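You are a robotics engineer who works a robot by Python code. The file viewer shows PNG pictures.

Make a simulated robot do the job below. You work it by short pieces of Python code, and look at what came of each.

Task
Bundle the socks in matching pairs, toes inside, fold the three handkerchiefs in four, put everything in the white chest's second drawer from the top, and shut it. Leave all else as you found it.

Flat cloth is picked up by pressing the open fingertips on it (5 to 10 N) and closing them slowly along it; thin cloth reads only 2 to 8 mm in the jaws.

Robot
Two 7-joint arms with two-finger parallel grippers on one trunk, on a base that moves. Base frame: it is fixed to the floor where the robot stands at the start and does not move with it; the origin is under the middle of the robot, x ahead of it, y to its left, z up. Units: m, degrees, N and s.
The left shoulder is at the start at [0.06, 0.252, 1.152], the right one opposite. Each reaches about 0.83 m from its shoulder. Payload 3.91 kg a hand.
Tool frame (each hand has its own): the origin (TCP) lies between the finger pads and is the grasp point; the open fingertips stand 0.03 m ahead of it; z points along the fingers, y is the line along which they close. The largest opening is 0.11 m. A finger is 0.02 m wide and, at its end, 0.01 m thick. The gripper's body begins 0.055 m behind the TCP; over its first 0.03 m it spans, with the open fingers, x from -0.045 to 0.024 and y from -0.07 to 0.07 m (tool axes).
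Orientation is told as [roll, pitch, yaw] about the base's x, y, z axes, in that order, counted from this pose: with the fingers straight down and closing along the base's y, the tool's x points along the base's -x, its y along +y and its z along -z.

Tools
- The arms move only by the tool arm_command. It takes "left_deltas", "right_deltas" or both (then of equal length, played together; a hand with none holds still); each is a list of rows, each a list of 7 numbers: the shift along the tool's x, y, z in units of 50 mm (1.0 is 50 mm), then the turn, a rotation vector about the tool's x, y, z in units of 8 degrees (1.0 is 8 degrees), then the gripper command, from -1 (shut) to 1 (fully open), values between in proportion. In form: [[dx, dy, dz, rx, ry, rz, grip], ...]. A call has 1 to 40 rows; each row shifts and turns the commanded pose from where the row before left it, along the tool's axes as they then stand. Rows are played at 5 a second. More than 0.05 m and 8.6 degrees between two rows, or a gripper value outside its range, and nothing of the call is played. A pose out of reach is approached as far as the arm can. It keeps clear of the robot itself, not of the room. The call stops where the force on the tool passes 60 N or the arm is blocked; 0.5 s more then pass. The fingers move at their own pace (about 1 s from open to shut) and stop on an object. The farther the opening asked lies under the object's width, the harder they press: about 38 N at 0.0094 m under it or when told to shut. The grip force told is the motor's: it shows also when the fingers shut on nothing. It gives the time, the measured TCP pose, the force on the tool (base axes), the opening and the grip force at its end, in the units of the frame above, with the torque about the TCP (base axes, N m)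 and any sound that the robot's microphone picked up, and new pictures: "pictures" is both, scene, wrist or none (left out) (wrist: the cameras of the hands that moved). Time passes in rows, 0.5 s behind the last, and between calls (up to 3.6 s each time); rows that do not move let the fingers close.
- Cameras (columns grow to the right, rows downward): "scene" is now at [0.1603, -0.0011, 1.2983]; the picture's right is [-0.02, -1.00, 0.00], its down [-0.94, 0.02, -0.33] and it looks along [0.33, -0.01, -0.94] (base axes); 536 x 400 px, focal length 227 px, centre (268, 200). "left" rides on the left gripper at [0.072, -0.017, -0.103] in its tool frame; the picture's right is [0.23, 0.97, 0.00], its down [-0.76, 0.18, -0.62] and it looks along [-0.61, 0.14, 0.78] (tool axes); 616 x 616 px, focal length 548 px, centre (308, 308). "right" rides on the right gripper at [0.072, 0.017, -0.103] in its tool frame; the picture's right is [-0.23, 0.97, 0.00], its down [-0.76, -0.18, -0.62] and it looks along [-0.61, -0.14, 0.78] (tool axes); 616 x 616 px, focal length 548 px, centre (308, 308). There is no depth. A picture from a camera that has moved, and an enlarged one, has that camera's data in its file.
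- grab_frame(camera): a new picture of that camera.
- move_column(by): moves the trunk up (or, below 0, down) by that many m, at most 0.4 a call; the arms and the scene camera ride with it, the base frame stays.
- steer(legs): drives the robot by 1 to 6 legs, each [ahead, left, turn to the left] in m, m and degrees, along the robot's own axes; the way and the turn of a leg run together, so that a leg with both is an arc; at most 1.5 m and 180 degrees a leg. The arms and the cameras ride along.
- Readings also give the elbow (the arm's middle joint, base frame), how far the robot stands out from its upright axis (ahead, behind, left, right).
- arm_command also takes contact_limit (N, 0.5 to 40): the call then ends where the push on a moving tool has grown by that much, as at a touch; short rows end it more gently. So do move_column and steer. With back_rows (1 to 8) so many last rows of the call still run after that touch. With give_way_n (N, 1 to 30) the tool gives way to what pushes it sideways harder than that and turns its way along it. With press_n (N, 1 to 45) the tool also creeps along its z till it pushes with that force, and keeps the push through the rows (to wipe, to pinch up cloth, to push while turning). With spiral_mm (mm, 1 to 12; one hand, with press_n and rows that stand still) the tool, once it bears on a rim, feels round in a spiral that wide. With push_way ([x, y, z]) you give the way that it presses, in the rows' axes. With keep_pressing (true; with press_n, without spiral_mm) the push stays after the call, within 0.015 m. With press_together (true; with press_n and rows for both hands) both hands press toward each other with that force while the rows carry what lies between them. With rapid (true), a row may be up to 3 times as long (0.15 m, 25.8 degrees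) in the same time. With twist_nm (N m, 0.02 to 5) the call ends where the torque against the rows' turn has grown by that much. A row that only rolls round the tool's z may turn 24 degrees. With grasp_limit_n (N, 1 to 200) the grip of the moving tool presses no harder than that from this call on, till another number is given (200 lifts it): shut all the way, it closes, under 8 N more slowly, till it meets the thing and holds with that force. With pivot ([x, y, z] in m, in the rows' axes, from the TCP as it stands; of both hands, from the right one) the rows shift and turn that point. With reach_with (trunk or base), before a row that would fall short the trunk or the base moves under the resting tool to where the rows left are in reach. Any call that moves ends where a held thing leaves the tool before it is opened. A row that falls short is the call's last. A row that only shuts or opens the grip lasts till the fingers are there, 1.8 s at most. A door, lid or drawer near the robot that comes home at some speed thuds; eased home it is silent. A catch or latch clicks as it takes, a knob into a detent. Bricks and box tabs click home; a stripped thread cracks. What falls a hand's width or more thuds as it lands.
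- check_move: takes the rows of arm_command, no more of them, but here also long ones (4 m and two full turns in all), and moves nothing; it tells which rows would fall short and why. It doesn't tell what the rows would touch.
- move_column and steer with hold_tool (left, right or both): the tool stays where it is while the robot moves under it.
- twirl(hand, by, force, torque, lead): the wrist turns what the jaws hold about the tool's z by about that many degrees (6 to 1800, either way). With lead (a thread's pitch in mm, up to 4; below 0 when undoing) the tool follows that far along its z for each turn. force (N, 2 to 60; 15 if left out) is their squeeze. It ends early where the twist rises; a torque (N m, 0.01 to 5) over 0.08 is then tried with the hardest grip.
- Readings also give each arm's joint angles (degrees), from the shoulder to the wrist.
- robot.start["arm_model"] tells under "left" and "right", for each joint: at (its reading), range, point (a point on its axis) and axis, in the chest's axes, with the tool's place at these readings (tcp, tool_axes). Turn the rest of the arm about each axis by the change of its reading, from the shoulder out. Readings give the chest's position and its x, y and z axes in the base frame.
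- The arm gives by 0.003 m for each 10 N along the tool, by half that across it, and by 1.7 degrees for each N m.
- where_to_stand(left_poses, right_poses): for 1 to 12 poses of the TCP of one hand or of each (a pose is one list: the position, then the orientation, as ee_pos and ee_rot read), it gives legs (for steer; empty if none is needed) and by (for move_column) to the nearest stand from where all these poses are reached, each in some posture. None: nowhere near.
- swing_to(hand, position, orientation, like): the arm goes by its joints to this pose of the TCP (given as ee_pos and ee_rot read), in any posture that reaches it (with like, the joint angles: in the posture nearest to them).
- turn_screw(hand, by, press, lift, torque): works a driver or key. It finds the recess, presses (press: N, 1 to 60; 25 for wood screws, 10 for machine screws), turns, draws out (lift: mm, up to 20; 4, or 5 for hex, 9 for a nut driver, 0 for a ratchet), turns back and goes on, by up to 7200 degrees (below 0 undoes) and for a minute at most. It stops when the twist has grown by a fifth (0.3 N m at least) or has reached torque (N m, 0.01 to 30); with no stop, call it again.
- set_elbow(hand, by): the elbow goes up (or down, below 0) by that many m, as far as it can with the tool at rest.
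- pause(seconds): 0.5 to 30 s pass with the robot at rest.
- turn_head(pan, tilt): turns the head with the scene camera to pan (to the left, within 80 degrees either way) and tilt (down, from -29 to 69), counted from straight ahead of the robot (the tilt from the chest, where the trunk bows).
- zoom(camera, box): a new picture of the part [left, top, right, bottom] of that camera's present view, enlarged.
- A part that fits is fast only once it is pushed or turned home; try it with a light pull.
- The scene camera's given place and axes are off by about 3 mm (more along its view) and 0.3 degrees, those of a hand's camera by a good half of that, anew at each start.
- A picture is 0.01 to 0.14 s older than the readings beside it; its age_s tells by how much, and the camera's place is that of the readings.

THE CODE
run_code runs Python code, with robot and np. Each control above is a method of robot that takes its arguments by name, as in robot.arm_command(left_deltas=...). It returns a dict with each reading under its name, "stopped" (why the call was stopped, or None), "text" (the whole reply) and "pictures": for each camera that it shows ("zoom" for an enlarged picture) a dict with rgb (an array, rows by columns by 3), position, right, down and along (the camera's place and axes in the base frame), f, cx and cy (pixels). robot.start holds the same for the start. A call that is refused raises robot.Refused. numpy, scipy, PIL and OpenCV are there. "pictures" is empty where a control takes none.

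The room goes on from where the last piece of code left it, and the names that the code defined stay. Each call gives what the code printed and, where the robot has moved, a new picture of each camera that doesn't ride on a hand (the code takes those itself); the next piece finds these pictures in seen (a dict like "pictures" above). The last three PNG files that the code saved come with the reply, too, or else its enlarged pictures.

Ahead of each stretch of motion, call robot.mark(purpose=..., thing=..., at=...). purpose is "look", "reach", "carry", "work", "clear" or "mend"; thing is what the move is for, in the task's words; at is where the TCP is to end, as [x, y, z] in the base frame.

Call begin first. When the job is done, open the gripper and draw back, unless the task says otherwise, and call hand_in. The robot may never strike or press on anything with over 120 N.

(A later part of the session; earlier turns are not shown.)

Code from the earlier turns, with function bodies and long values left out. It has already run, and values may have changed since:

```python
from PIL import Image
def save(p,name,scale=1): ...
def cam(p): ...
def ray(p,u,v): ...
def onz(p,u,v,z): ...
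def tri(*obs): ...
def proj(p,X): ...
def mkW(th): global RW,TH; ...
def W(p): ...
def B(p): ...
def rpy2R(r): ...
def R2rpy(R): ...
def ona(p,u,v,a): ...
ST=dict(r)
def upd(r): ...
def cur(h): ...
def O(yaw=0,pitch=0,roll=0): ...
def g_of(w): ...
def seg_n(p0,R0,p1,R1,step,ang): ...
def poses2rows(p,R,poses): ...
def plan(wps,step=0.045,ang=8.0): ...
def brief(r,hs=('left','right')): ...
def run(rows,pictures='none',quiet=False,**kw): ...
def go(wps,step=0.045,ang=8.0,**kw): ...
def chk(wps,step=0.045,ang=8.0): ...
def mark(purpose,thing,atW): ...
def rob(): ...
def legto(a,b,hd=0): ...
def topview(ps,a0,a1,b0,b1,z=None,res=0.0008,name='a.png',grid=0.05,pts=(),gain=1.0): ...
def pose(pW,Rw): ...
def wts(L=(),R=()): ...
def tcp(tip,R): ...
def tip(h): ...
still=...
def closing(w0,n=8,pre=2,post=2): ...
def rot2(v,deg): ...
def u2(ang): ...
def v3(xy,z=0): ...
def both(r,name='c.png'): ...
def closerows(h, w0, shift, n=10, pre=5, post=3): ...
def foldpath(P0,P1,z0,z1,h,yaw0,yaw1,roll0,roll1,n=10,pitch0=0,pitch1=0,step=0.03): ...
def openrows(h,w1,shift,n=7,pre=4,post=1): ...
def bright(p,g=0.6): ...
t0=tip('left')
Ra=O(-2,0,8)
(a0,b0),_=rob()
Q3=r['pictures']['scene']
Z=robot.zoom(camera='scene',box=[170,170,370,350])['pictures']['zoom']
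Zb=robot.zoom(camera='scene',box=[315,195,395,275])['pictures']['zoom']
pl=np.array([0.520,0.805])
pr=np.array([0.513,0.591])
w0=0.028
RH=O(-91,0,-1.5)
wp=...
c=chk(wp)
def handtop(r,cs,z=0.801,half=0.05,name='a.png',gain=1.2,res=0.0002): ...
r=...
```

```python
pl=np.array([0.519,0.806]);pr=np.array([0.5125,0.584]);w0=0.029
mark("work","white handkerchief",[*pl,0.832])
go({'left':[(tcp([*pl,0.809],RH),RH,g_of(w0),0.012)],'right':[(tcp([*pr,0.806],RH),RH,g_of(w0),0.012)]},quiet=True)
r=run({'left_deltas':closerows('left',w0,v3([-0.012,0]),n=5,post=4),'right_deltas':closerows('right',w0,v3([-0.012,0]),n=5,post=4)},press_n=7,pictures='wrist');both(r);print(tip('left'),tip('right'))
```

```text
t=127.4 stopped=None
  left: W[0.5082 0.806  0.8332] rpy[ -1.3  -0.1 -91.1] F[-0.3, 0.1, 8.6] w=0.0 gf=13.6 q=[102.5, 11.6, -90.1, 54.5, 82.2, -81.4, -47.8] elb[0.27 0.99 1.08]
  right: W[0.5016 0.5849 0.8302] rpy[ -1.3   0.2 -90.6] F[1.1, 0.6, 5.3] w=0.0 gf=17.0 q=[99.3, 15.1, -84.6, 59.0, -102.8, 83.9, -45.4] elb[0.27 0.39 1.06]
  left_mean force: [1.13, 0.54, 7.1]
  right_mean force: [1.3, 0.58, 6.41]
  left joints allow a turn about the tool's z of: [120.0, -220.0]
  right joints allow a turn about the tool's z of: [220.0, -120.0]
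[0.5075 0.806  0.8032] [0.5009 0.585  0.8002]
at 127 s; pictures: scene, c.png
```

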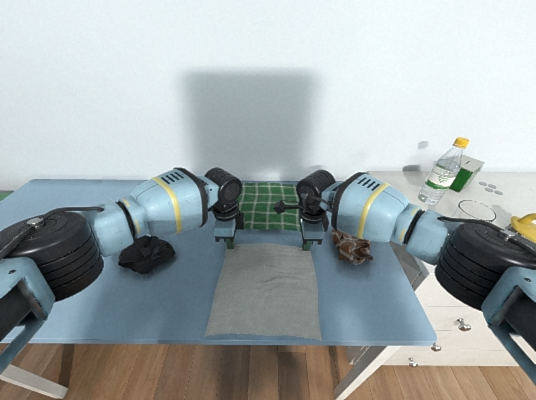

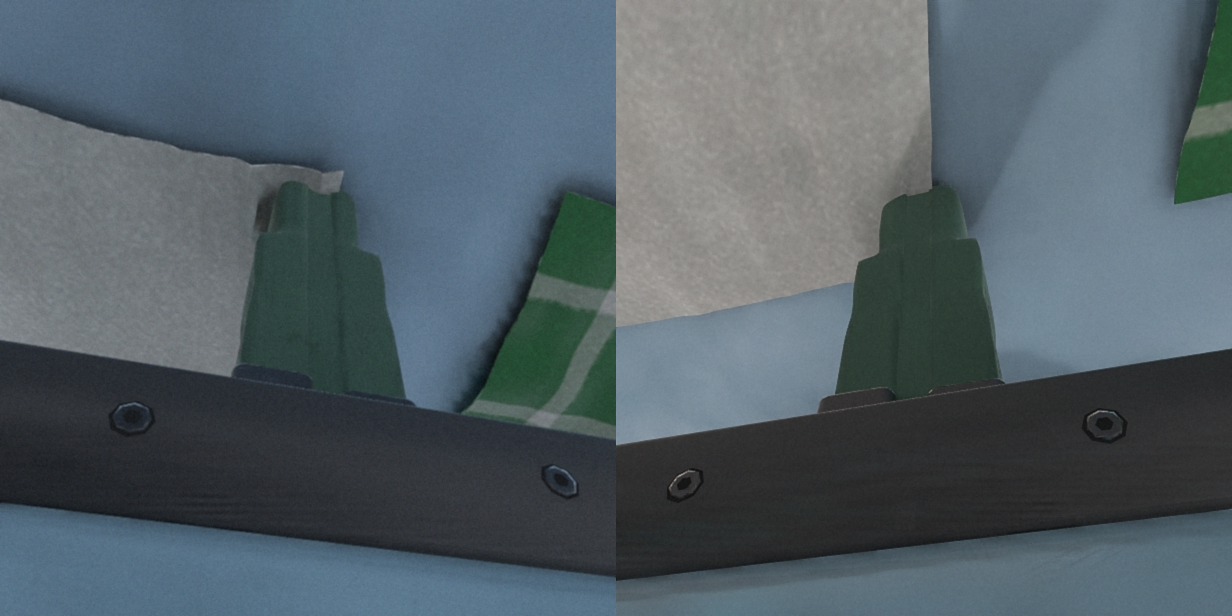

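```python
w0=0.042;RH=O(-91,0,0)
pl=np.array([0.484,0.804]);pr=np.array([0.478,0.586])
a=tip('left');b=tip('right')
mark("mend","white handkerchief",[*pl,0.833])
r=go({'left':[(tcp(a+[0,0,0.014],RH),RH,-1,0.02),(tcp([*pl,0.817],RH),RH,g_of(w0),0.008)],'right':[(tcp(b+[0,0,0.014],RH),RH,-1,0.02),(tcp([*pr,0.814],RH),RH,g_of(w0),0.008)]},pictures='wrist')
handtop(r,{'left':pl,'right':pr})
print(W(ST['left_torque']),W(ST['right_torque']))
Z=robot.zoom(camera='scene',box=[170,220,370,370])['pictures']['zoom']
topview([Z],0.22,0.56,0.52,0.90,name='b.png',res=0.0005,z=0.801);
```

```text
t=128.8 stopped=None
  left: W[0.4836 0.8048 0.8438] rpy[  0.1   0.3 -90.7] F[0.1, 0.0, 0.2] w=0.0424 gf=0.1 q=[102.9, 16.7, -90.1, 67.2, 80.1, -82.2, -39.5] elb[0.27 1.02 1.08]
  right: W[0.4774 0.5855 0.8399] rpy[  0.   -0.3 -91.1] F[0.2, 0.0, -0.1] w=0.0417 gf=0.1 q=[99.5, 19.6, -85.1, 70.5, -104.1, 84.8, -37.8] elb[0.26 0.37 1.07]
  left joints allow a turn about the tool's z of: [130.0, -210.0]
  right joints allow a turn about the tool's z of: [230.0, -130.0]
[0.0278 0.0229 0.    ] [-0.0105  0.0345  0.03  ]
at 129 s; pictures: scene, a.png, b.png
```

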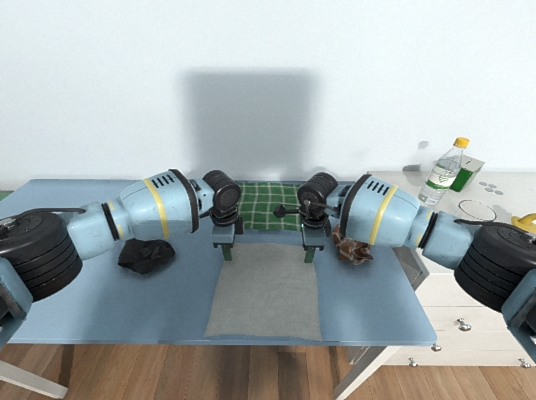

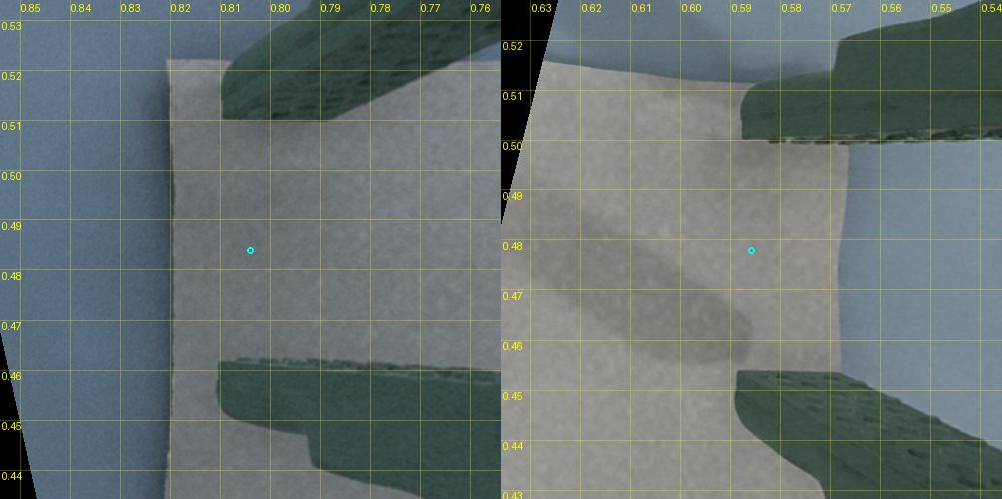

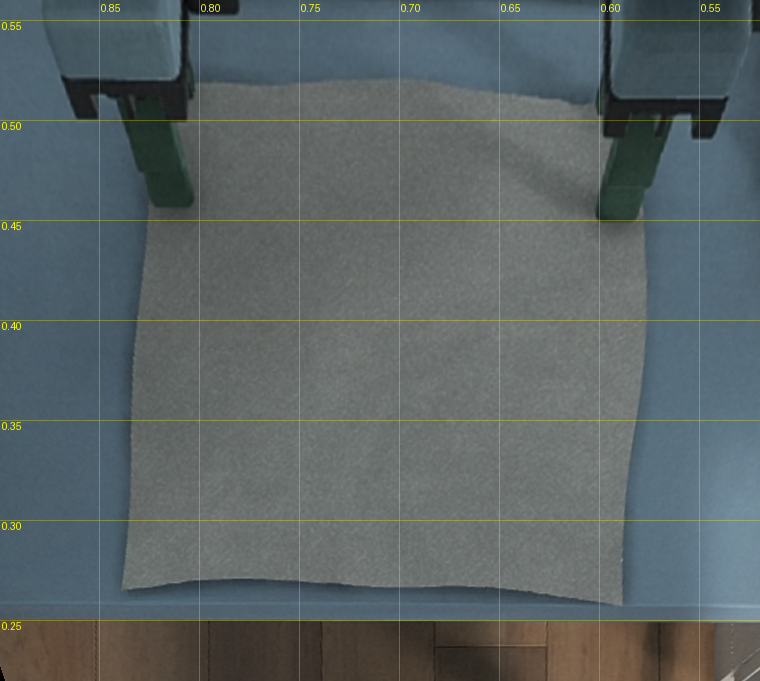

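```python
pl=np.array([0.492,0.805]);pr=np.array([0.481,0.585])
T0={h:(W(ST[h+'_torque']),W(ST[h+'_ft_force'])) for h in('left','right')}
go({'left':[(tcp([*pl,0.808],RH),RH,g_of(w0),0.012)],'right':[(tcp([*pr,0.805],RH),RH,g_of(w0),0.012)]},quiet=True)
r=run({'left_deltas':still(g_of(w0),6),'right_deltas':still(g_of(w0),6)},press_n=8,pictures='wrist');both(r)
def cop(h):
    t=W(ST[h+'_torque'])-T0[h][0];f=W(ST[h+'_ft_force'])-T0[h][1];R=cur(h)[1]
    t=t-np.cross(0.03*R[:,2],f)     # about the fingertips' middle
    c=np.array([-t[1],t[0],0])/f[2]
    return np.round(f,2),np.round(t,3),'cop along tool y: %.4f'%(c@R[:,1])
print(cop('left'),cop('right'),tip('left'),tip('right'))
```

```text
t=130.8 stopped=None
  left: W[0.4919 0.8047 0.8333] rpy[  0.2  -0.1 -91.2] F[-0.2, 1.1, 7.8] w=0.0424 gf=0.1 q=[101.8, 15.0, -89.8, 62.8, 79.9, -81.0, -42.8] elb[0.27 1.01 1.08]
  right: W[0.4804 0.585  0.8305] rpy[  0.1  -0.2 -91.1] F[0.5, -1.2, 8.6] w=0.0417 gf=0.1 q=[98.7, 18.8, -85.3, 68.4, -104.5, 83.7, -39.0] elb[0.26 0.37 1.06]
  left_mean force: [-0.17, 0.75, 6.33]
  right_mean force: [0.52, -0.73, 5.92]
  left joints allow a turn about the tool's z of: [130.0, -220.0]
  right joints allow a turn about the tool's z of: [230.0, -130.0]
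(array([0.03, 1.14, 7.6 ]), array([-0.047,  0.027, -0.01 ]), 'cop along tool y: -0.0034') (array([-0.06, -1.24,  8.7 ]), array([ 0.066,  0.022, -0.01 ]), 'cop along tool y: -0.0026') [0.492  0.8046 0.8033] [0.4804 0.5849 0.8005]
at 131 s; pictures: scene, c.png
```

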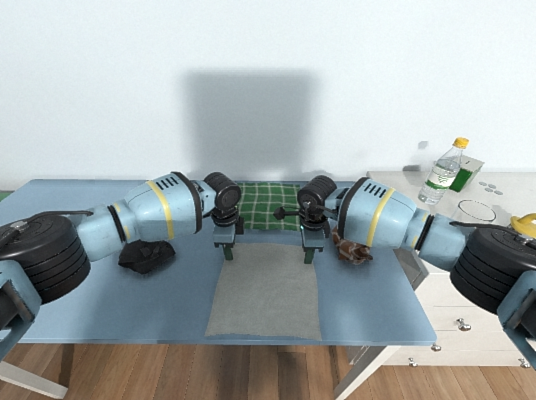

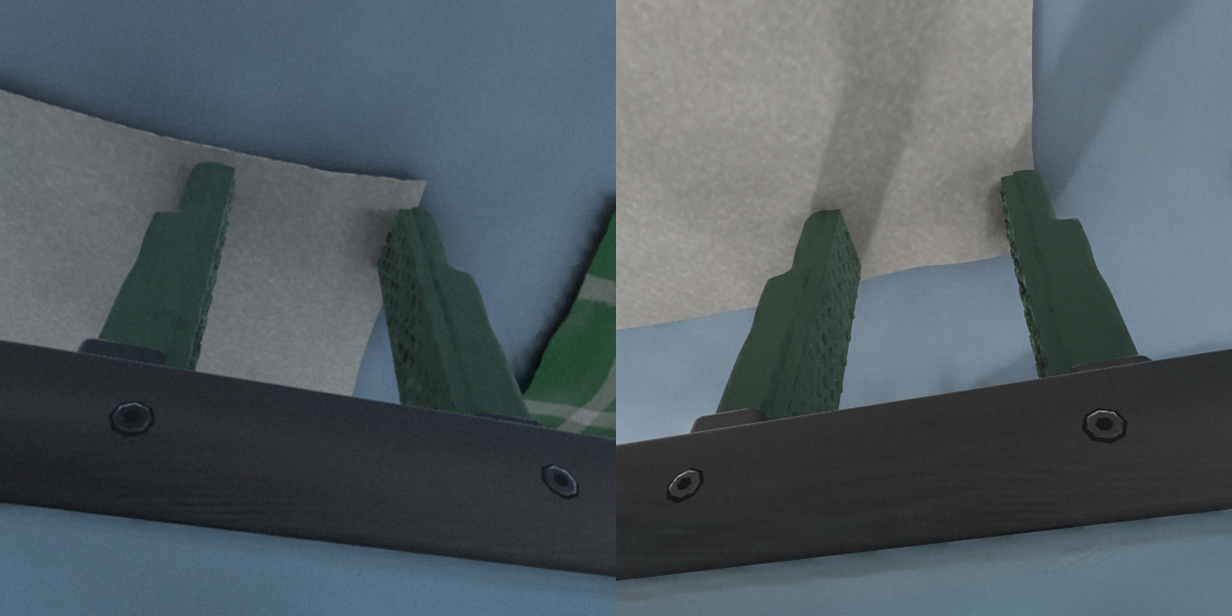

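```python
mark("work","white handkerchief",[*pl,0.833])
r=run({'left_deltas':closerows('left',w0,[0.0002,0,0],n=8,pre=1,post=3),'right_deltas':closerows('right',w0,[0.0002,0,0],n=8,pre=1,post=3)},press_n=8,pictures='wrist');both(r);print(tip('left'),tip('right'))
```

```text
t=135.2 stopped=None
  left: W[0.4919 0.8044 0.8333] rpy[  0.1  -0.3 -91.2] F[-0.4, 0.4, 9.0] w=0.0018 gf=38.3 q=[101.7, 15.1, -89.5, 62.8, 79.8, -81.0, -42.9] elb[0.27 1.01 1.07]
  right: W[0.4806 0.5855 0.8306] rpy[ -0.2   0.1 -91.2] F[-0.1, 0.7, 6.9] w=0.0083 gf=33.0 q=[98.7, 18.7, -85.1, 68.0, -104.2, 83.7, -39.3] elb[0.26 0.37 1.06]
  left_mean force: [-0.07, 0.37, 7.95]
  right_mean force: [0.22, -0.17, 7.86]
  left joints allow a turn about the tool's z of: [130.0, -220.0]
  right joints allow a turn about the tool's z of: [230.0, -130.0]
[0.4919 0.8042 0.8033] [0.4805 0.5855 0.8006]
at 135 s; pictures: scene, c.png
```

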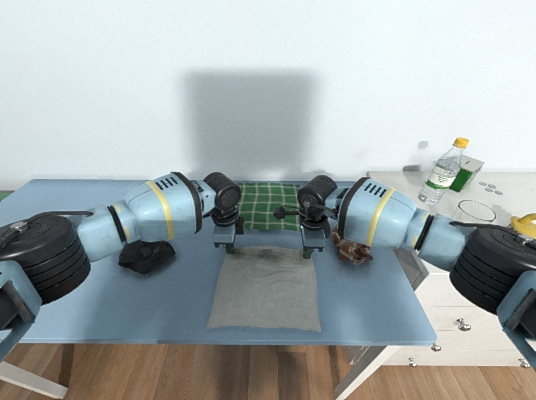

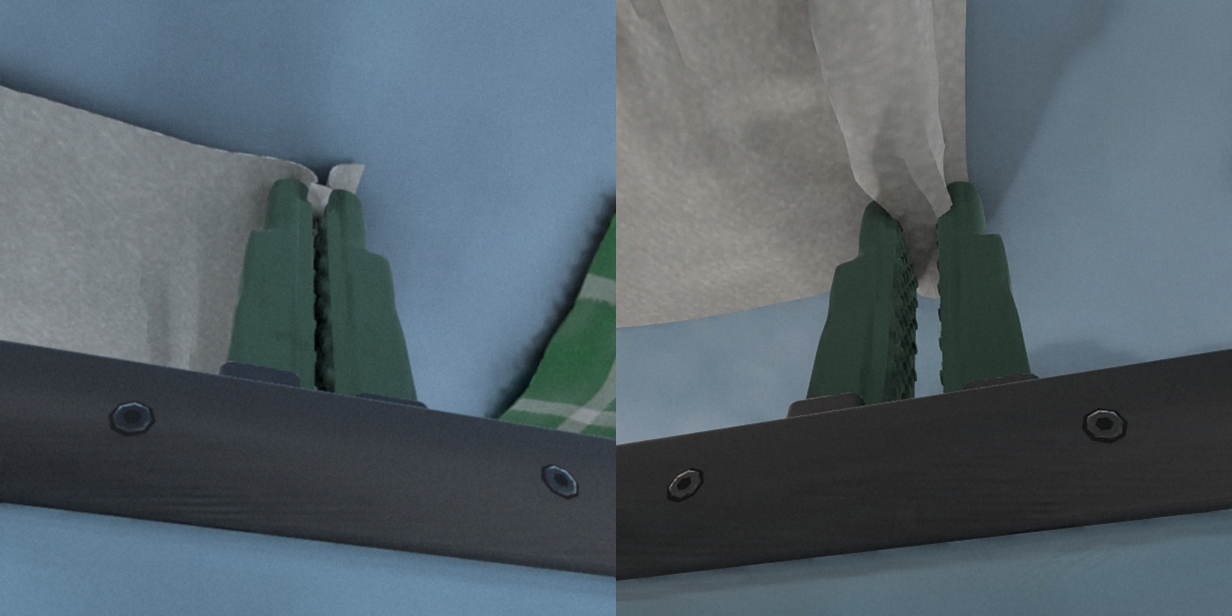

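```python
Z=robot.zoom(camera='scene',box=[170,220,370,370])['pictures']['zoom']
def cornerpts(Z,pts,z=0.801): return [np.round(W(onz(Z,*q,z))[:2],4) for q in pts]
raw,A_,B_=topview([Z],0.22,0.56,0.52,0.90,name='b.png',res=0.0005,z=0.801,grid=0.02)
```

```text
at 135 s; pictures: b.png
```

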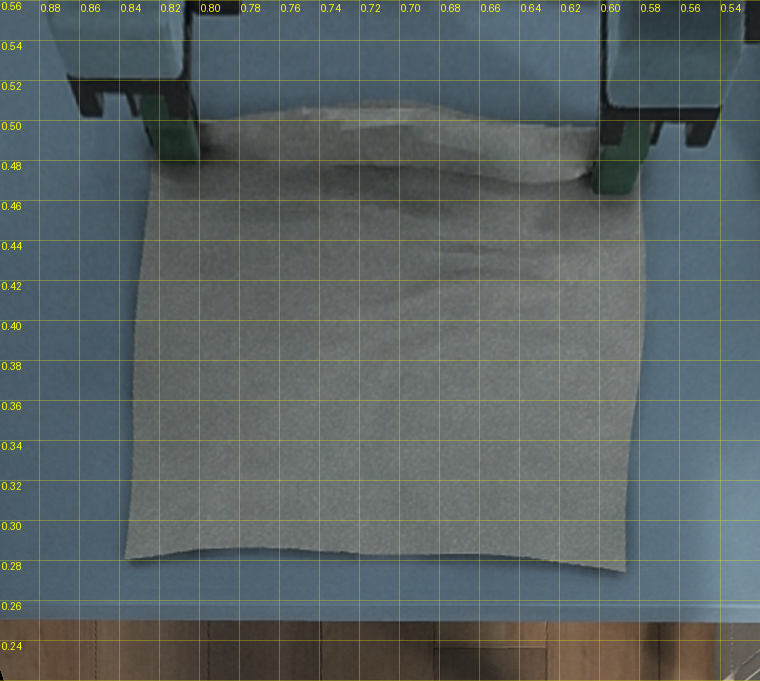

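```python
wp={'left':foldpath(tip('left')[:2],[0.325,0.815],0.806,0.820,0.068,-91,-91,0,40,n=12),'right':foldpath(tip('right')[:2],[0.319,0.595],0.803,0.819,0.068,-91,-91,0,40,n=12)}
c=chk(wp)
if 'every row' in c['text']:
    mark("work","white handkerchief",[0.306,0.815,0.84])
    r=go(wp,pictures='wrist');both(r);print(tip('left'),tip('right'))
    Z=robot.zoom(camera='scene',box=[170,235,370,385])['pictures']['zoom'];save(Z,'b.png',2)
```

```text
every row is in reach
t=138.5 stopped=None
  left: W[0.3049 0.8145 0.8394] rpy[ 39.7   0.2 -90.9] F[0.2, -0.1, 0.5] w=0.0018 gf=38.1 q=[95.9, 33.8, -106.5, 131.5, 20.8, -90.6, 14.2] elb[0.22 1.12 1.05]
  right: W[0.3    0.5947 0.8373] rpy[ 40.   -0.2 -90.9] F[-0.4, 0.2, -0.1] w=0.0081 gf=32.8 q=[90.8, 33.0, -102.3, 131.3, -161.4, 94.8, 12.9] elb[0.22 0.29 1.02]
  left joints allow a turn about the tool's z of: [230.0, -240.0]
  right joints allow a turn about the tool's z of: [160.0, -230.0]
[0.3241 0.8143 0.8163] [0.3193 0.5943 0.8143]
at 140 s; pictures: scene, c.png, b.png
```

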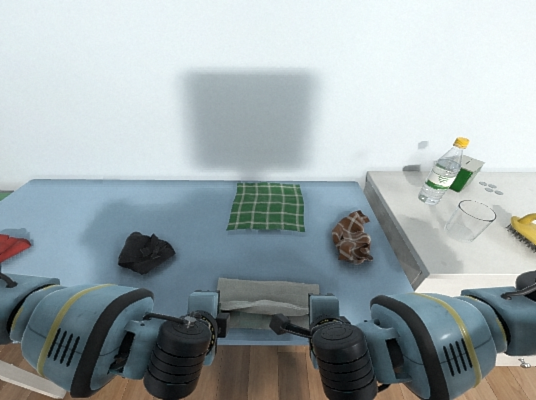

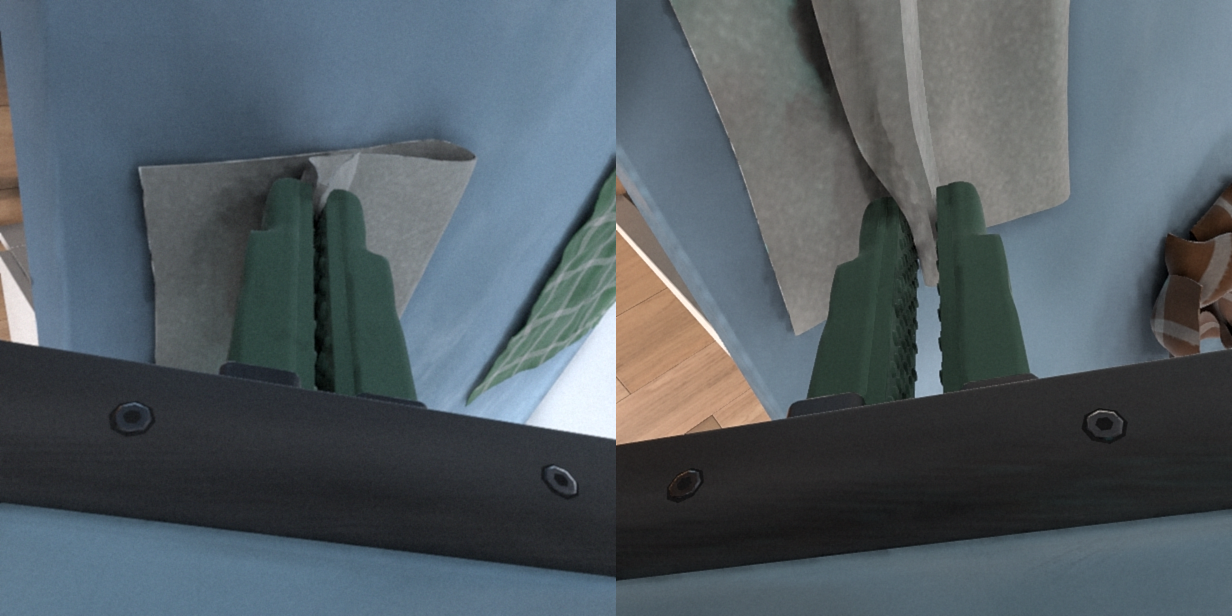

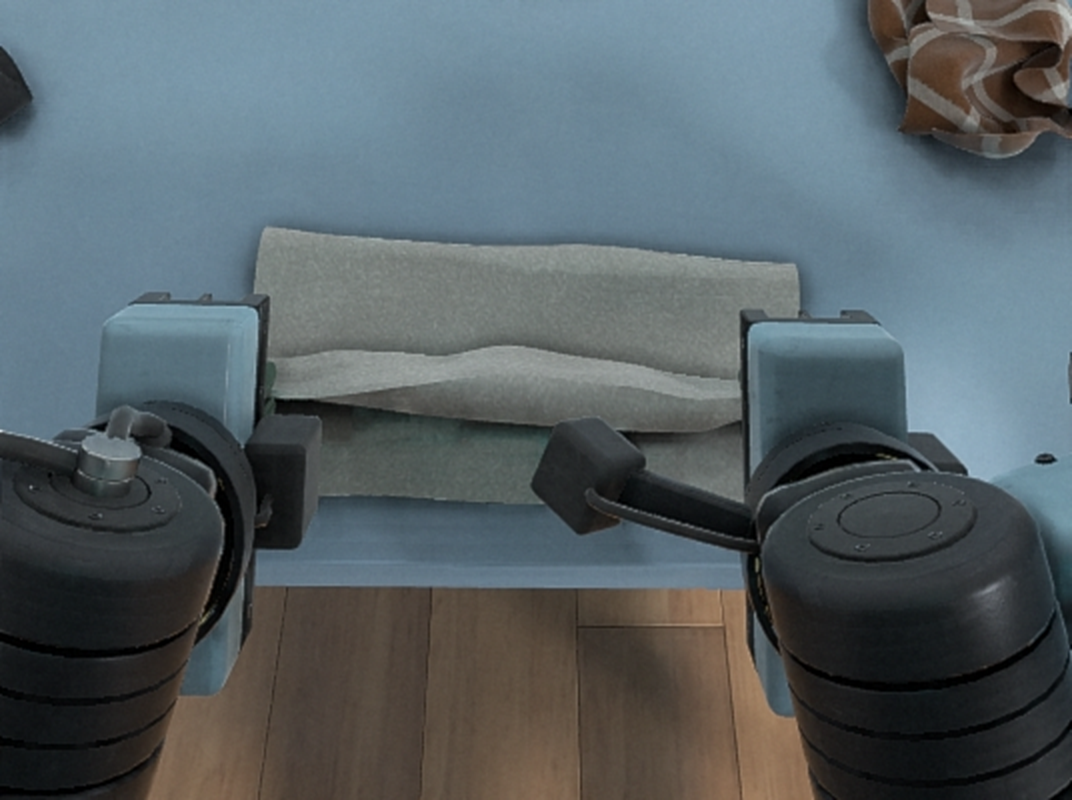

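```python
wp={}
for h in('left','right'):
    p,R=cur(h);wp[h]=[(p+0.017*R[:,1],R,g_of(0.04),0.004),(None,None,None)]
mark("clear","white handkerchief",wp['left'][0][0])
r=go(wp,pictures='wrist');both(r);print(tip('left'),tip('right'))
Z=robot.zoom(camera='scene',box=[170,235,370,385])['pictures']['zoom'];save(Z,'b.png',2)
```

```text
t=142.5 stopped=None
  left: W[0.3185 0.8151 0.8506] rpy[ 39.6   0.2 -90.8] F[0.2, 0.2, 0.3] w=0.0396 gf=0.0 q=[97.5, 34.3, -104.8, 130.5, 23.4, -89.5, 12.4] elb[0.22 1.12 1.06]
  right: W[0.3132 0.5946 0.8486] rpy[ 40.   -0.3 -90.9] F[-0.1, 0.0, -0.5] w=0.0404 gf=0.1 q=[93.3, 33.2, -101.5, 130.5, -158.5, 93.7, 12.1] elb[0.22 0.29 1.04]
  left joints allow a turn about the tool's z of: [230.0, -240.0]
  right joints allow a turn about the tool's z of: [170.0, -230.0]
[0.3376 0.8149 0.8275] [0.3325 0.5942 0.8256]
at 143 s; pictures: scene, c.png, b.png
```

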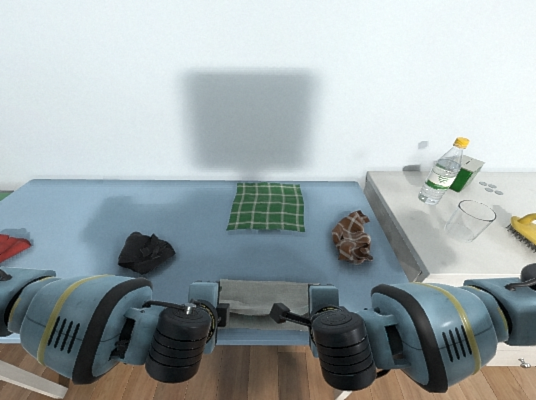

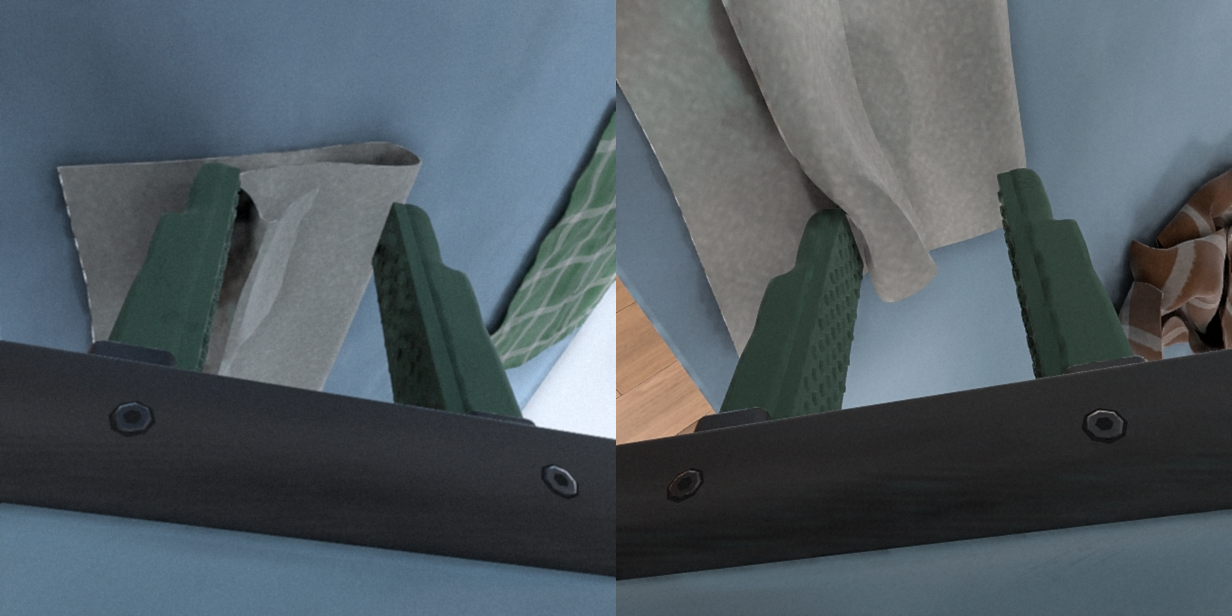

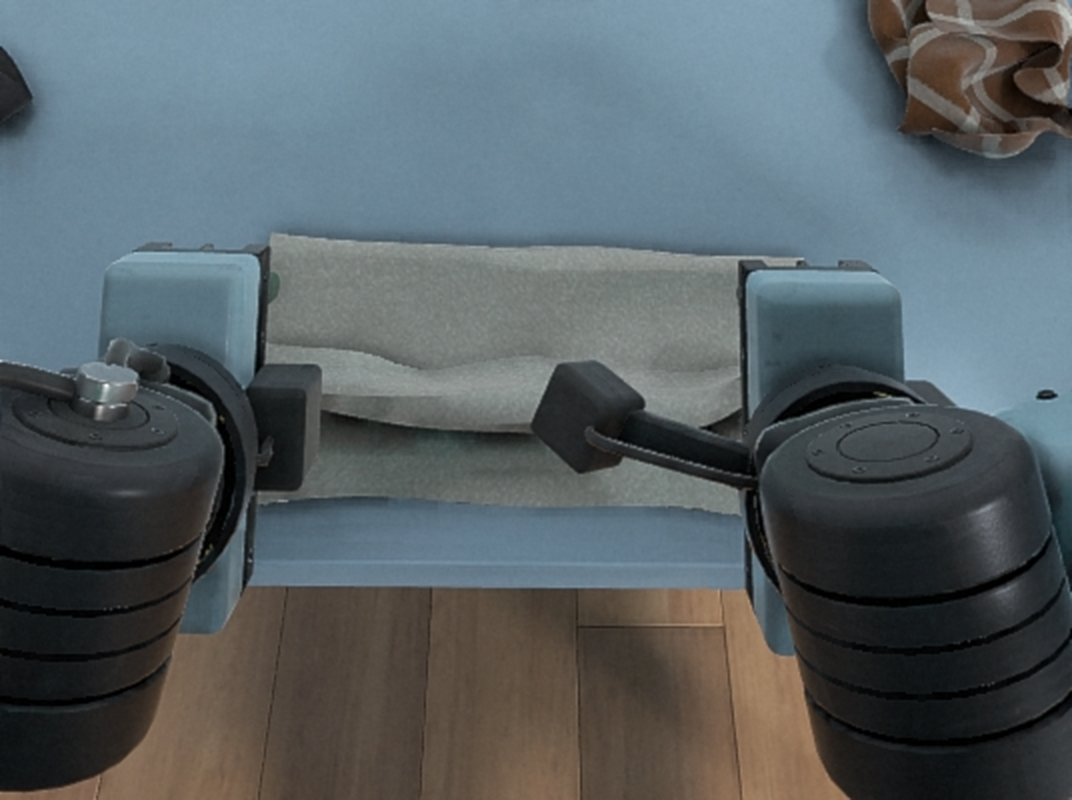

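```python
ZH={'left':0.8033,'right':0.8005}
RH=O(-91,0,0);gs=g_of(0.056)
wp={}
for h,b in(('left',0.800),('right',0.610)):
    t=tip(h)
    wp[h]=[(tcp([0.338,(t[1]+b)/2,ZH[h]+0.020],O(-91,0,16)),O(-91,0,16),gs),(tcp([0.340,b,ZH[h]+0.0055],RH),RH,gs),(tcp([0.300,b,ZH[h]+0.0035],RH),RH,gs,0.008),(tcp([0.250,b,ZH[h]+0.003],RH),RH,gs,0.008)]
c=chk(wp)
if 'every row' in c['text']:
    mark("work","white handkerchief",[0.25,0.80,0.836])
    r=go(wp,pictures='wrist');both(r);print(tip('left'),tip('right'))
    Z=robot.zoom(camera='scene',box=[170,235,370,385])['pictures']['zoom'];save(Z,'b.png',2)
```

```text
every row is in reach
t=146.8 stopped=None
  left: W[0.2498 0.8    0.8358] rpy[  0.2  -0.1 -90.9] F[0.0, 0.2, 0.3] w=0.0556 gf=0.1 q=[98.4, 32.2, -96.4, 122.8, 69.3, -84.9, 1.4] elb[0.23 1.11 1.06]
  right: W[0.2499 0.61   0.8331] rpy[  0.1   0.3 -91. ] F[0.3, 0.0, 0.0] w=0.0564 gf=0.1 q=[92.9, 31.7, -91.1, 122.2, -113.1, 89.1, 2.0] elb[0.23 0.3  1.04]
  left joints allow a turn about the tool's z of: [180.0, -180.0]
  right joints allow a turn about the tool's z of: [180.0, -180.0]
[0.2499 0.8    0.8058] [0.2499 0.6102 0.8031]
at 147 s; pictures: scene, c.png, b.png
```

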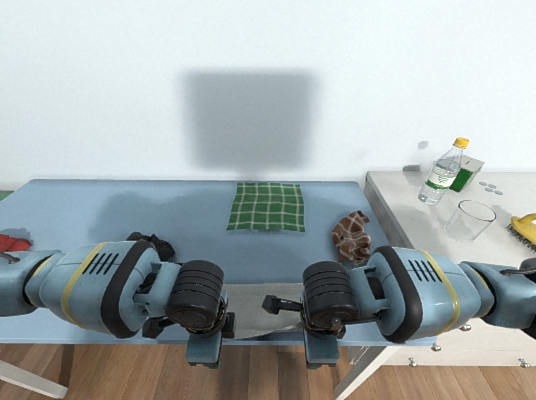

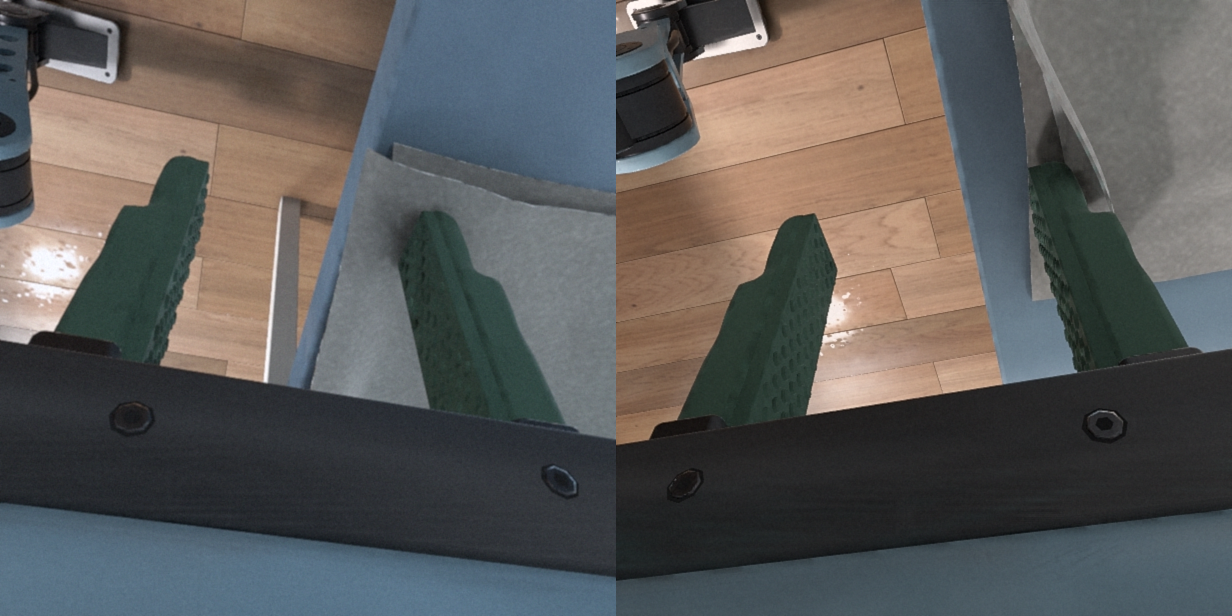

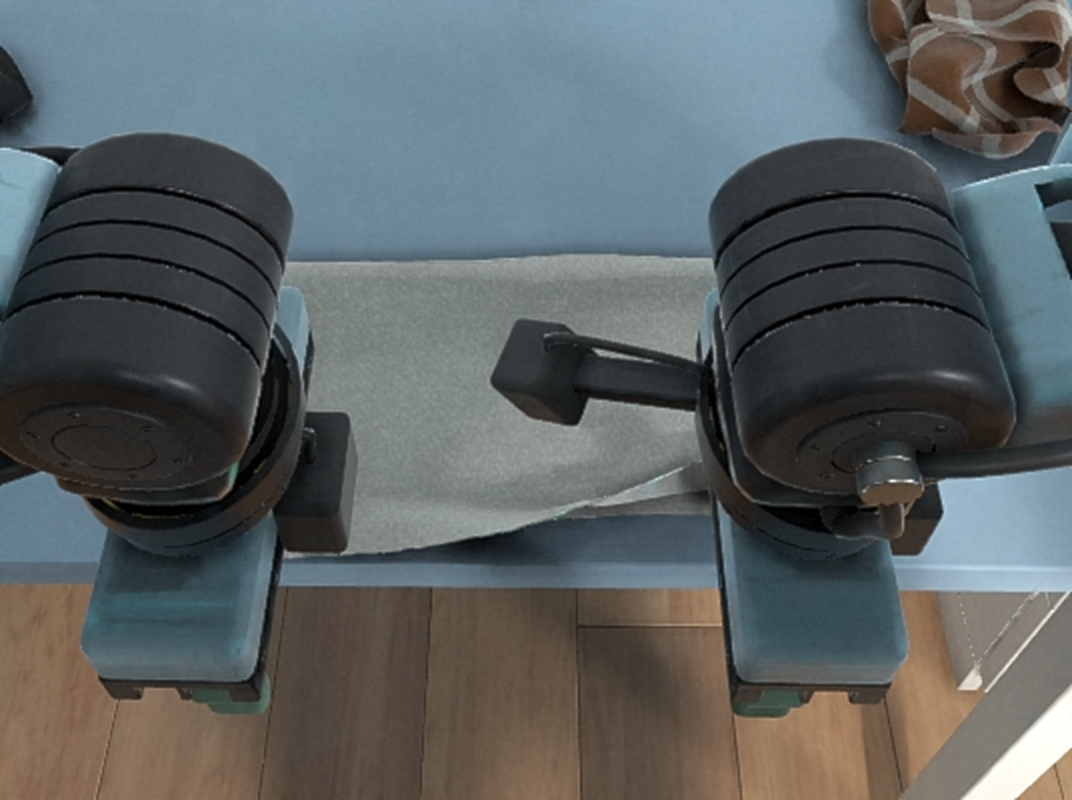

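```python
zr=ZH['right']
Rl=O(-45)
wp={'right':[(tcp([0.250,0.606,zr+0.022],RH),RH,gs,0.02),(tcp([0.292,0.603,zr+0.024],RH),RH,gs,0.025),(tcp([0.292,0.603,zr+0.0045],RH),RH,gs,0.012),(tcp([0.230,0.603,zr+0.003],RH),RH,gs,0.009),(tcp([0.232,0.60,zr+0.03],RH),RH,gs,0.03),(tcp([0.31,0.48,0.90],O(-60)),O(-60),gs)],
    'left':[(tcp([0.25,0.80,0.825],RH),RH,gs,0.02),(tcp([0.26,0.82,0.85],RH),RH,gs),(tcp([0.28,0.87,0.88],O(-78)),O(-78),gs),(tcp([0.33,0.95,0.90],O(-30)),O(-30),gs),(None,None,None),(tcp([0.33,0.95,0.90],O(0)),O(0),g_of(0.04))]}
c=chk(wp)
if 'every row' in c['text']:
    mark("work","white handkerchief",[0.23,0.603,0.834])
    r=go(wp,pictures='wrist');both(r);print(tip('left'),tip('right'))
    Z=robot.zoom(camera='scene',box=[190,240,350,360])['pictures']['zoom'];save(Z,'b.png',2)
    topview([Z],0.23,0.43,0.54,0.88,name='a.png',res=0.0004,z=0.803,grid=0.02,gain=1.2)
```

```text
every row is in reach
t=150.8 stopped=None
  right: W[0.3093 0.4796 0.9303] rpy[ -0.1  -0.2 -60. ] F[-0.3, 0.1, -0.4] w=0.0564 gf=0.2 q=[104.4, 52.8, -83.1, 122.4, -96.6, 92.2, -50.8] elb[0.17 0.2  1.11]
  left: W[0.3315 0.9498 0.9304] rpy[0.1 0.  0.1] F[-0.1, 0.3, 0.4] w=0.04 gf=0.1 q=[105.4, 54.6, -83.9, 117.7, 84.0, -91.0, 62.8] elb[0.16 1.21 1.12]
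  left joints allow a turn about the tool's z of: [230.0, -110.0]
  right joints allow a turn about the tool's z of: [220.0, -120.0]
[0.3315 0.9499 0.9004] [0.3093 0.4795 0.9003]
at 151 s; pictures: scene, c.png, b.png, a.png
```

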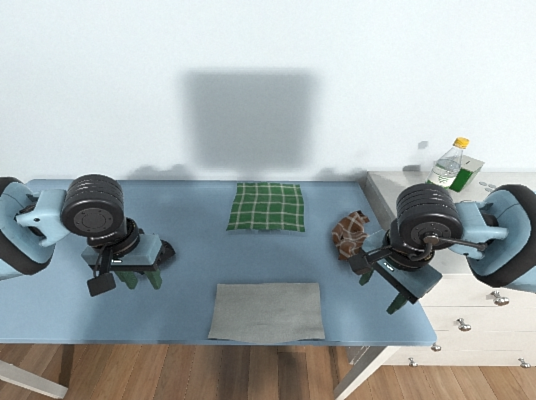

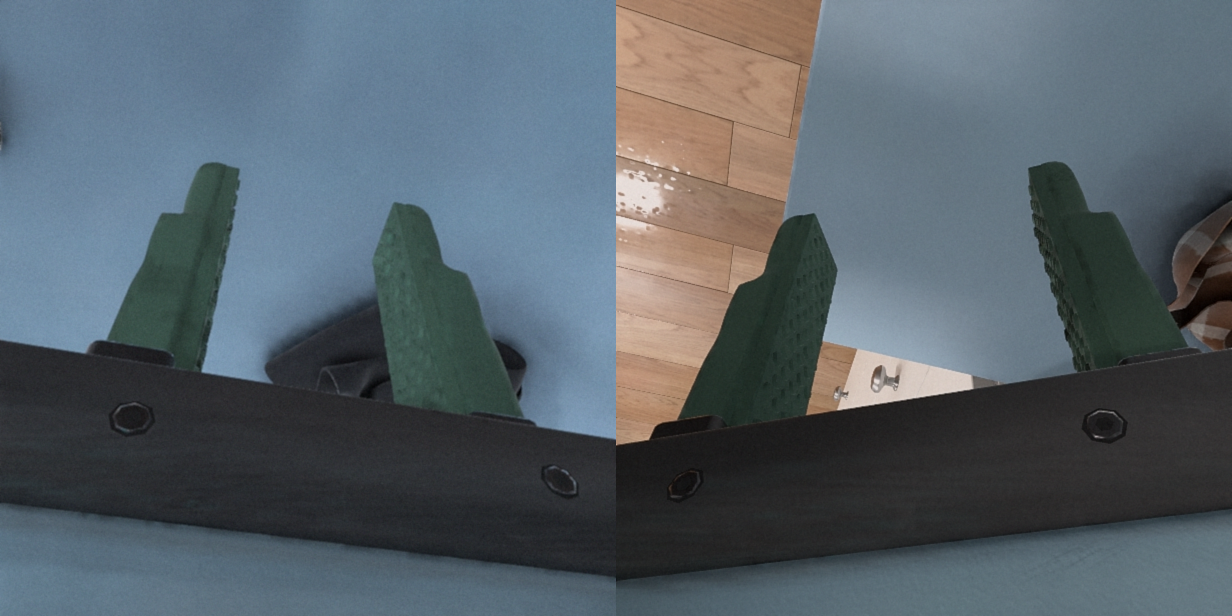

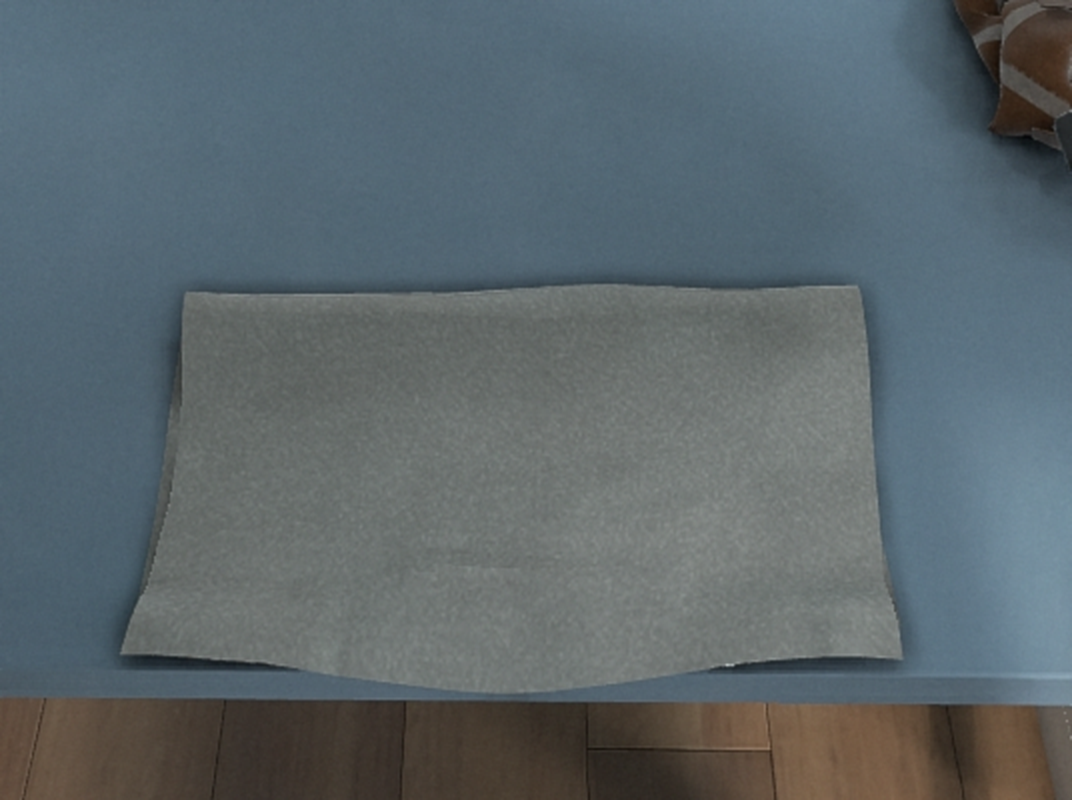

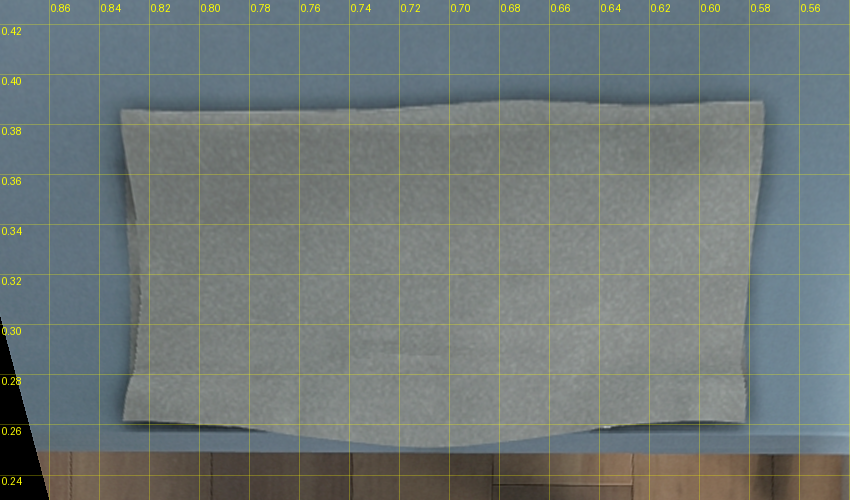

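```python
w0=0.056;RH=O(0,0,0);pl=np.array([0.330,0.699])
wp={'left':[(tcp([0.33,0.74,0.86],RH),RH,g_of(w0)),(tcp([*pl,0.825],RH),RH,g_of(w0)),(tcp([*pl,0.811],RH),RH,g_of(w0),0.015)],
    'right':[([0.33,0.42,0.93],O(-60),g_of(0.042)),(None,None,None),(None,None,None)]}
c=chk(wp)
def pinch(hs,w0,force=8,n=8,shift=None,show=True,pre=6):
    global T0
    T0={h:(W(ST[h+'_torque']),W(ST[h+'_ft_force'])) for h in hs}
    r=run({h+'_deltas':closerows(h,w0,(shift or {}).get(h,[0.0002,0,0]),n=n,pre=pre,post=4) for h in hs},press_n=force,pictures='wrist')
    both(r);print([tip(h) for h in hs]);return r
if 'every row' in c['text']:
    mark("reach","white handkerchief",[*pl,0.84])
    r=go(wp,pictures='wrist',quiet=True);both(r,'a.png')
    print([np.round(W(onz(r['pictures']['left'],u,v,0.803)),4) for u,v in [(308,5)]])
    mark("work","white handkerchief",[*pl,0.834])
    r=pinch(['left'],w0,force=9,n=10)
    Z=robot.zoom(camera='scene',box=[190,240,350,360])['pictures']['zoom'];save(Z,'b.png',2)
```

```text
every row is in reach
[array([0.2793, 0.6884, 0.803 ])]
t=158.8 stopped=None
  left: W[0.3287 0.6979 0.8335] rpy[-0.1 -0.3 -0. ] F[0.7, -0.2, 8.5] w=0.0089 gf=32.6 q=[97.7, 12.7, -91.7, 95.4, 72.2, -86.1, 83.4] elb[0.27 1.   1.05]
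  left_mean force: [-0.17, 0.41, 8.15]
  right_mean force: [-0.02, 0.4, -0.1]
  left joints allow a turn about the tool's z of: [250.0, -110.0]
[array([0.3289, 0.6978, 0.8035])]
at 159 s; pictures: scene, a.png, c.png, b.png
```

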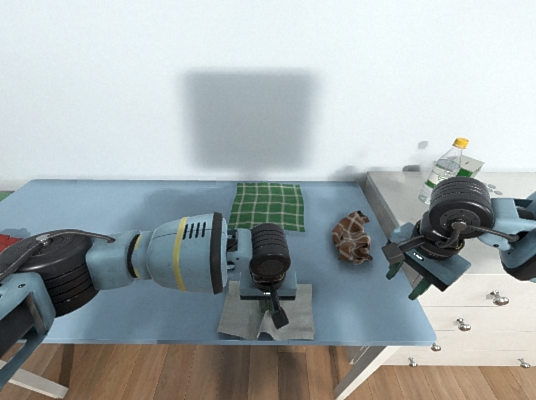

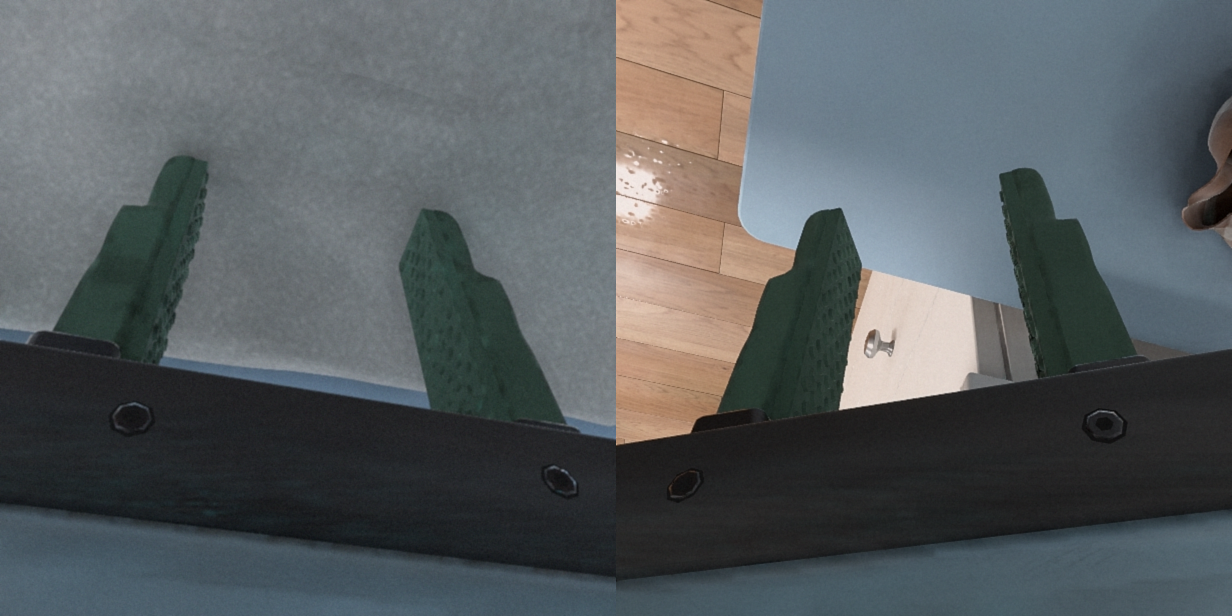

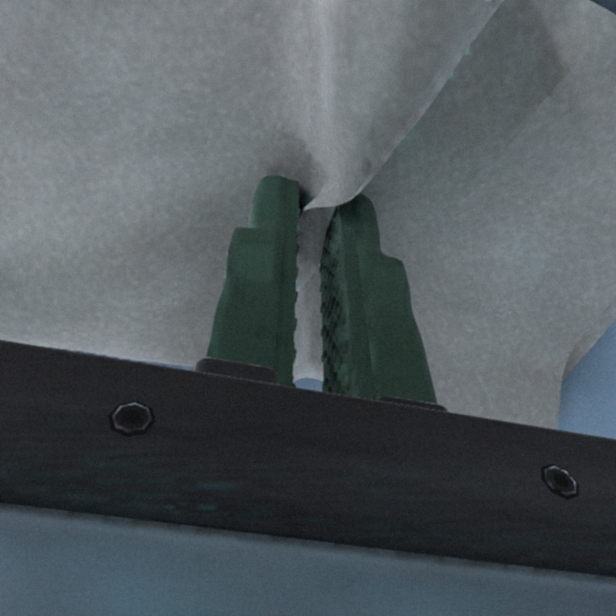

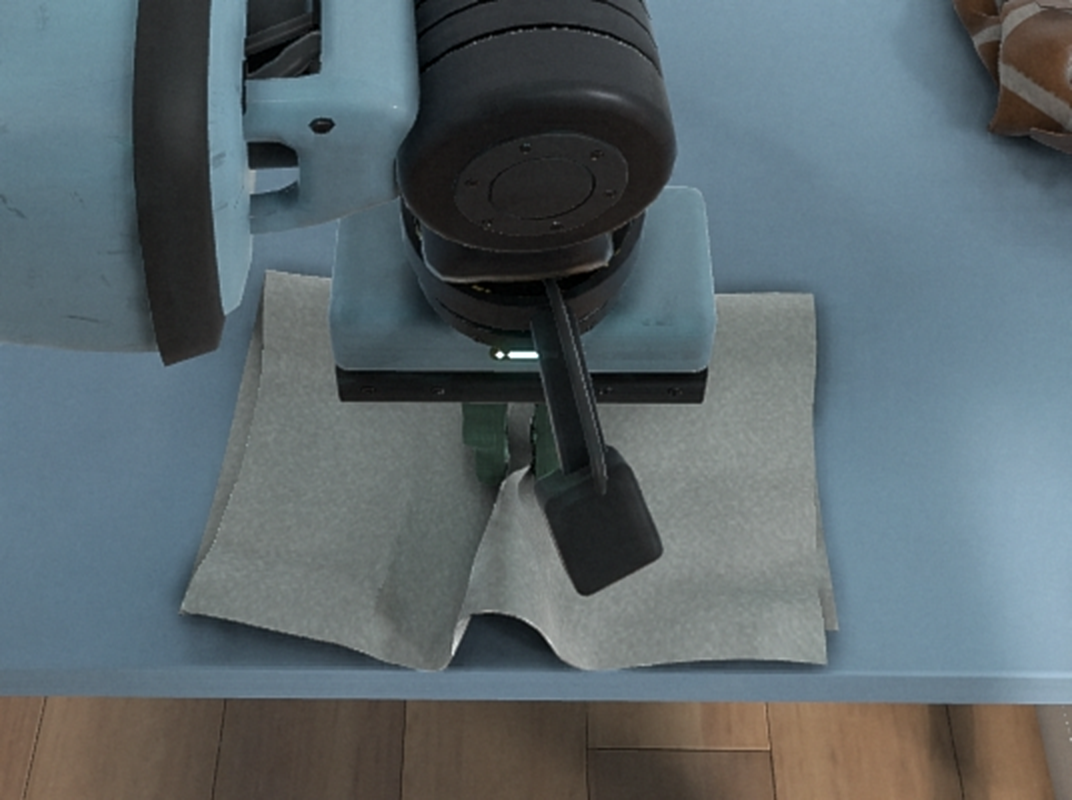

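```python
RH=O(-90,0,10)
wp={'left':[(tcp([0.33,0.70,0.87],O()),O(),-1,0.02),(tcp([0.345,0.715,0.935],O(-10)),O(-10),-1,0.025),(tcp([0.42,0.80,0.94],RH),RH,-1,0.03)]}
c=chk(wp)
if 'every row' in c['text']:
    mark("work","white handkerchief",[0.42,0.80,0.97])
    r=go(wp,pictures='wrist');both(r)
    Z=robot.zoom(camera='scene',box=[130,190,310,325])['pictures']['zoom'];save(Z,'b.png',2)
    save(robot.grab_frame(camera='right')['pictures']['right'],'a.png')
```

```text
every row is in reach
t=162.9 stopped=None
  left: W[0.4164 0.8006 0.9644] rpy[  9.7   0.3 -90. ] F[0.1, 0.3, 0.2] w=0.0084 gf=30.7 q=[112.6, 27.4, -87.2, 98.9, 78.8, -89.1, -18.8] elb[0.26 1.08 1.14]
  left joints allow a turn about the tool's z of: [150.0, -200.0]
at 164 s; pictures: scene, c.png, b.png, a.png
```

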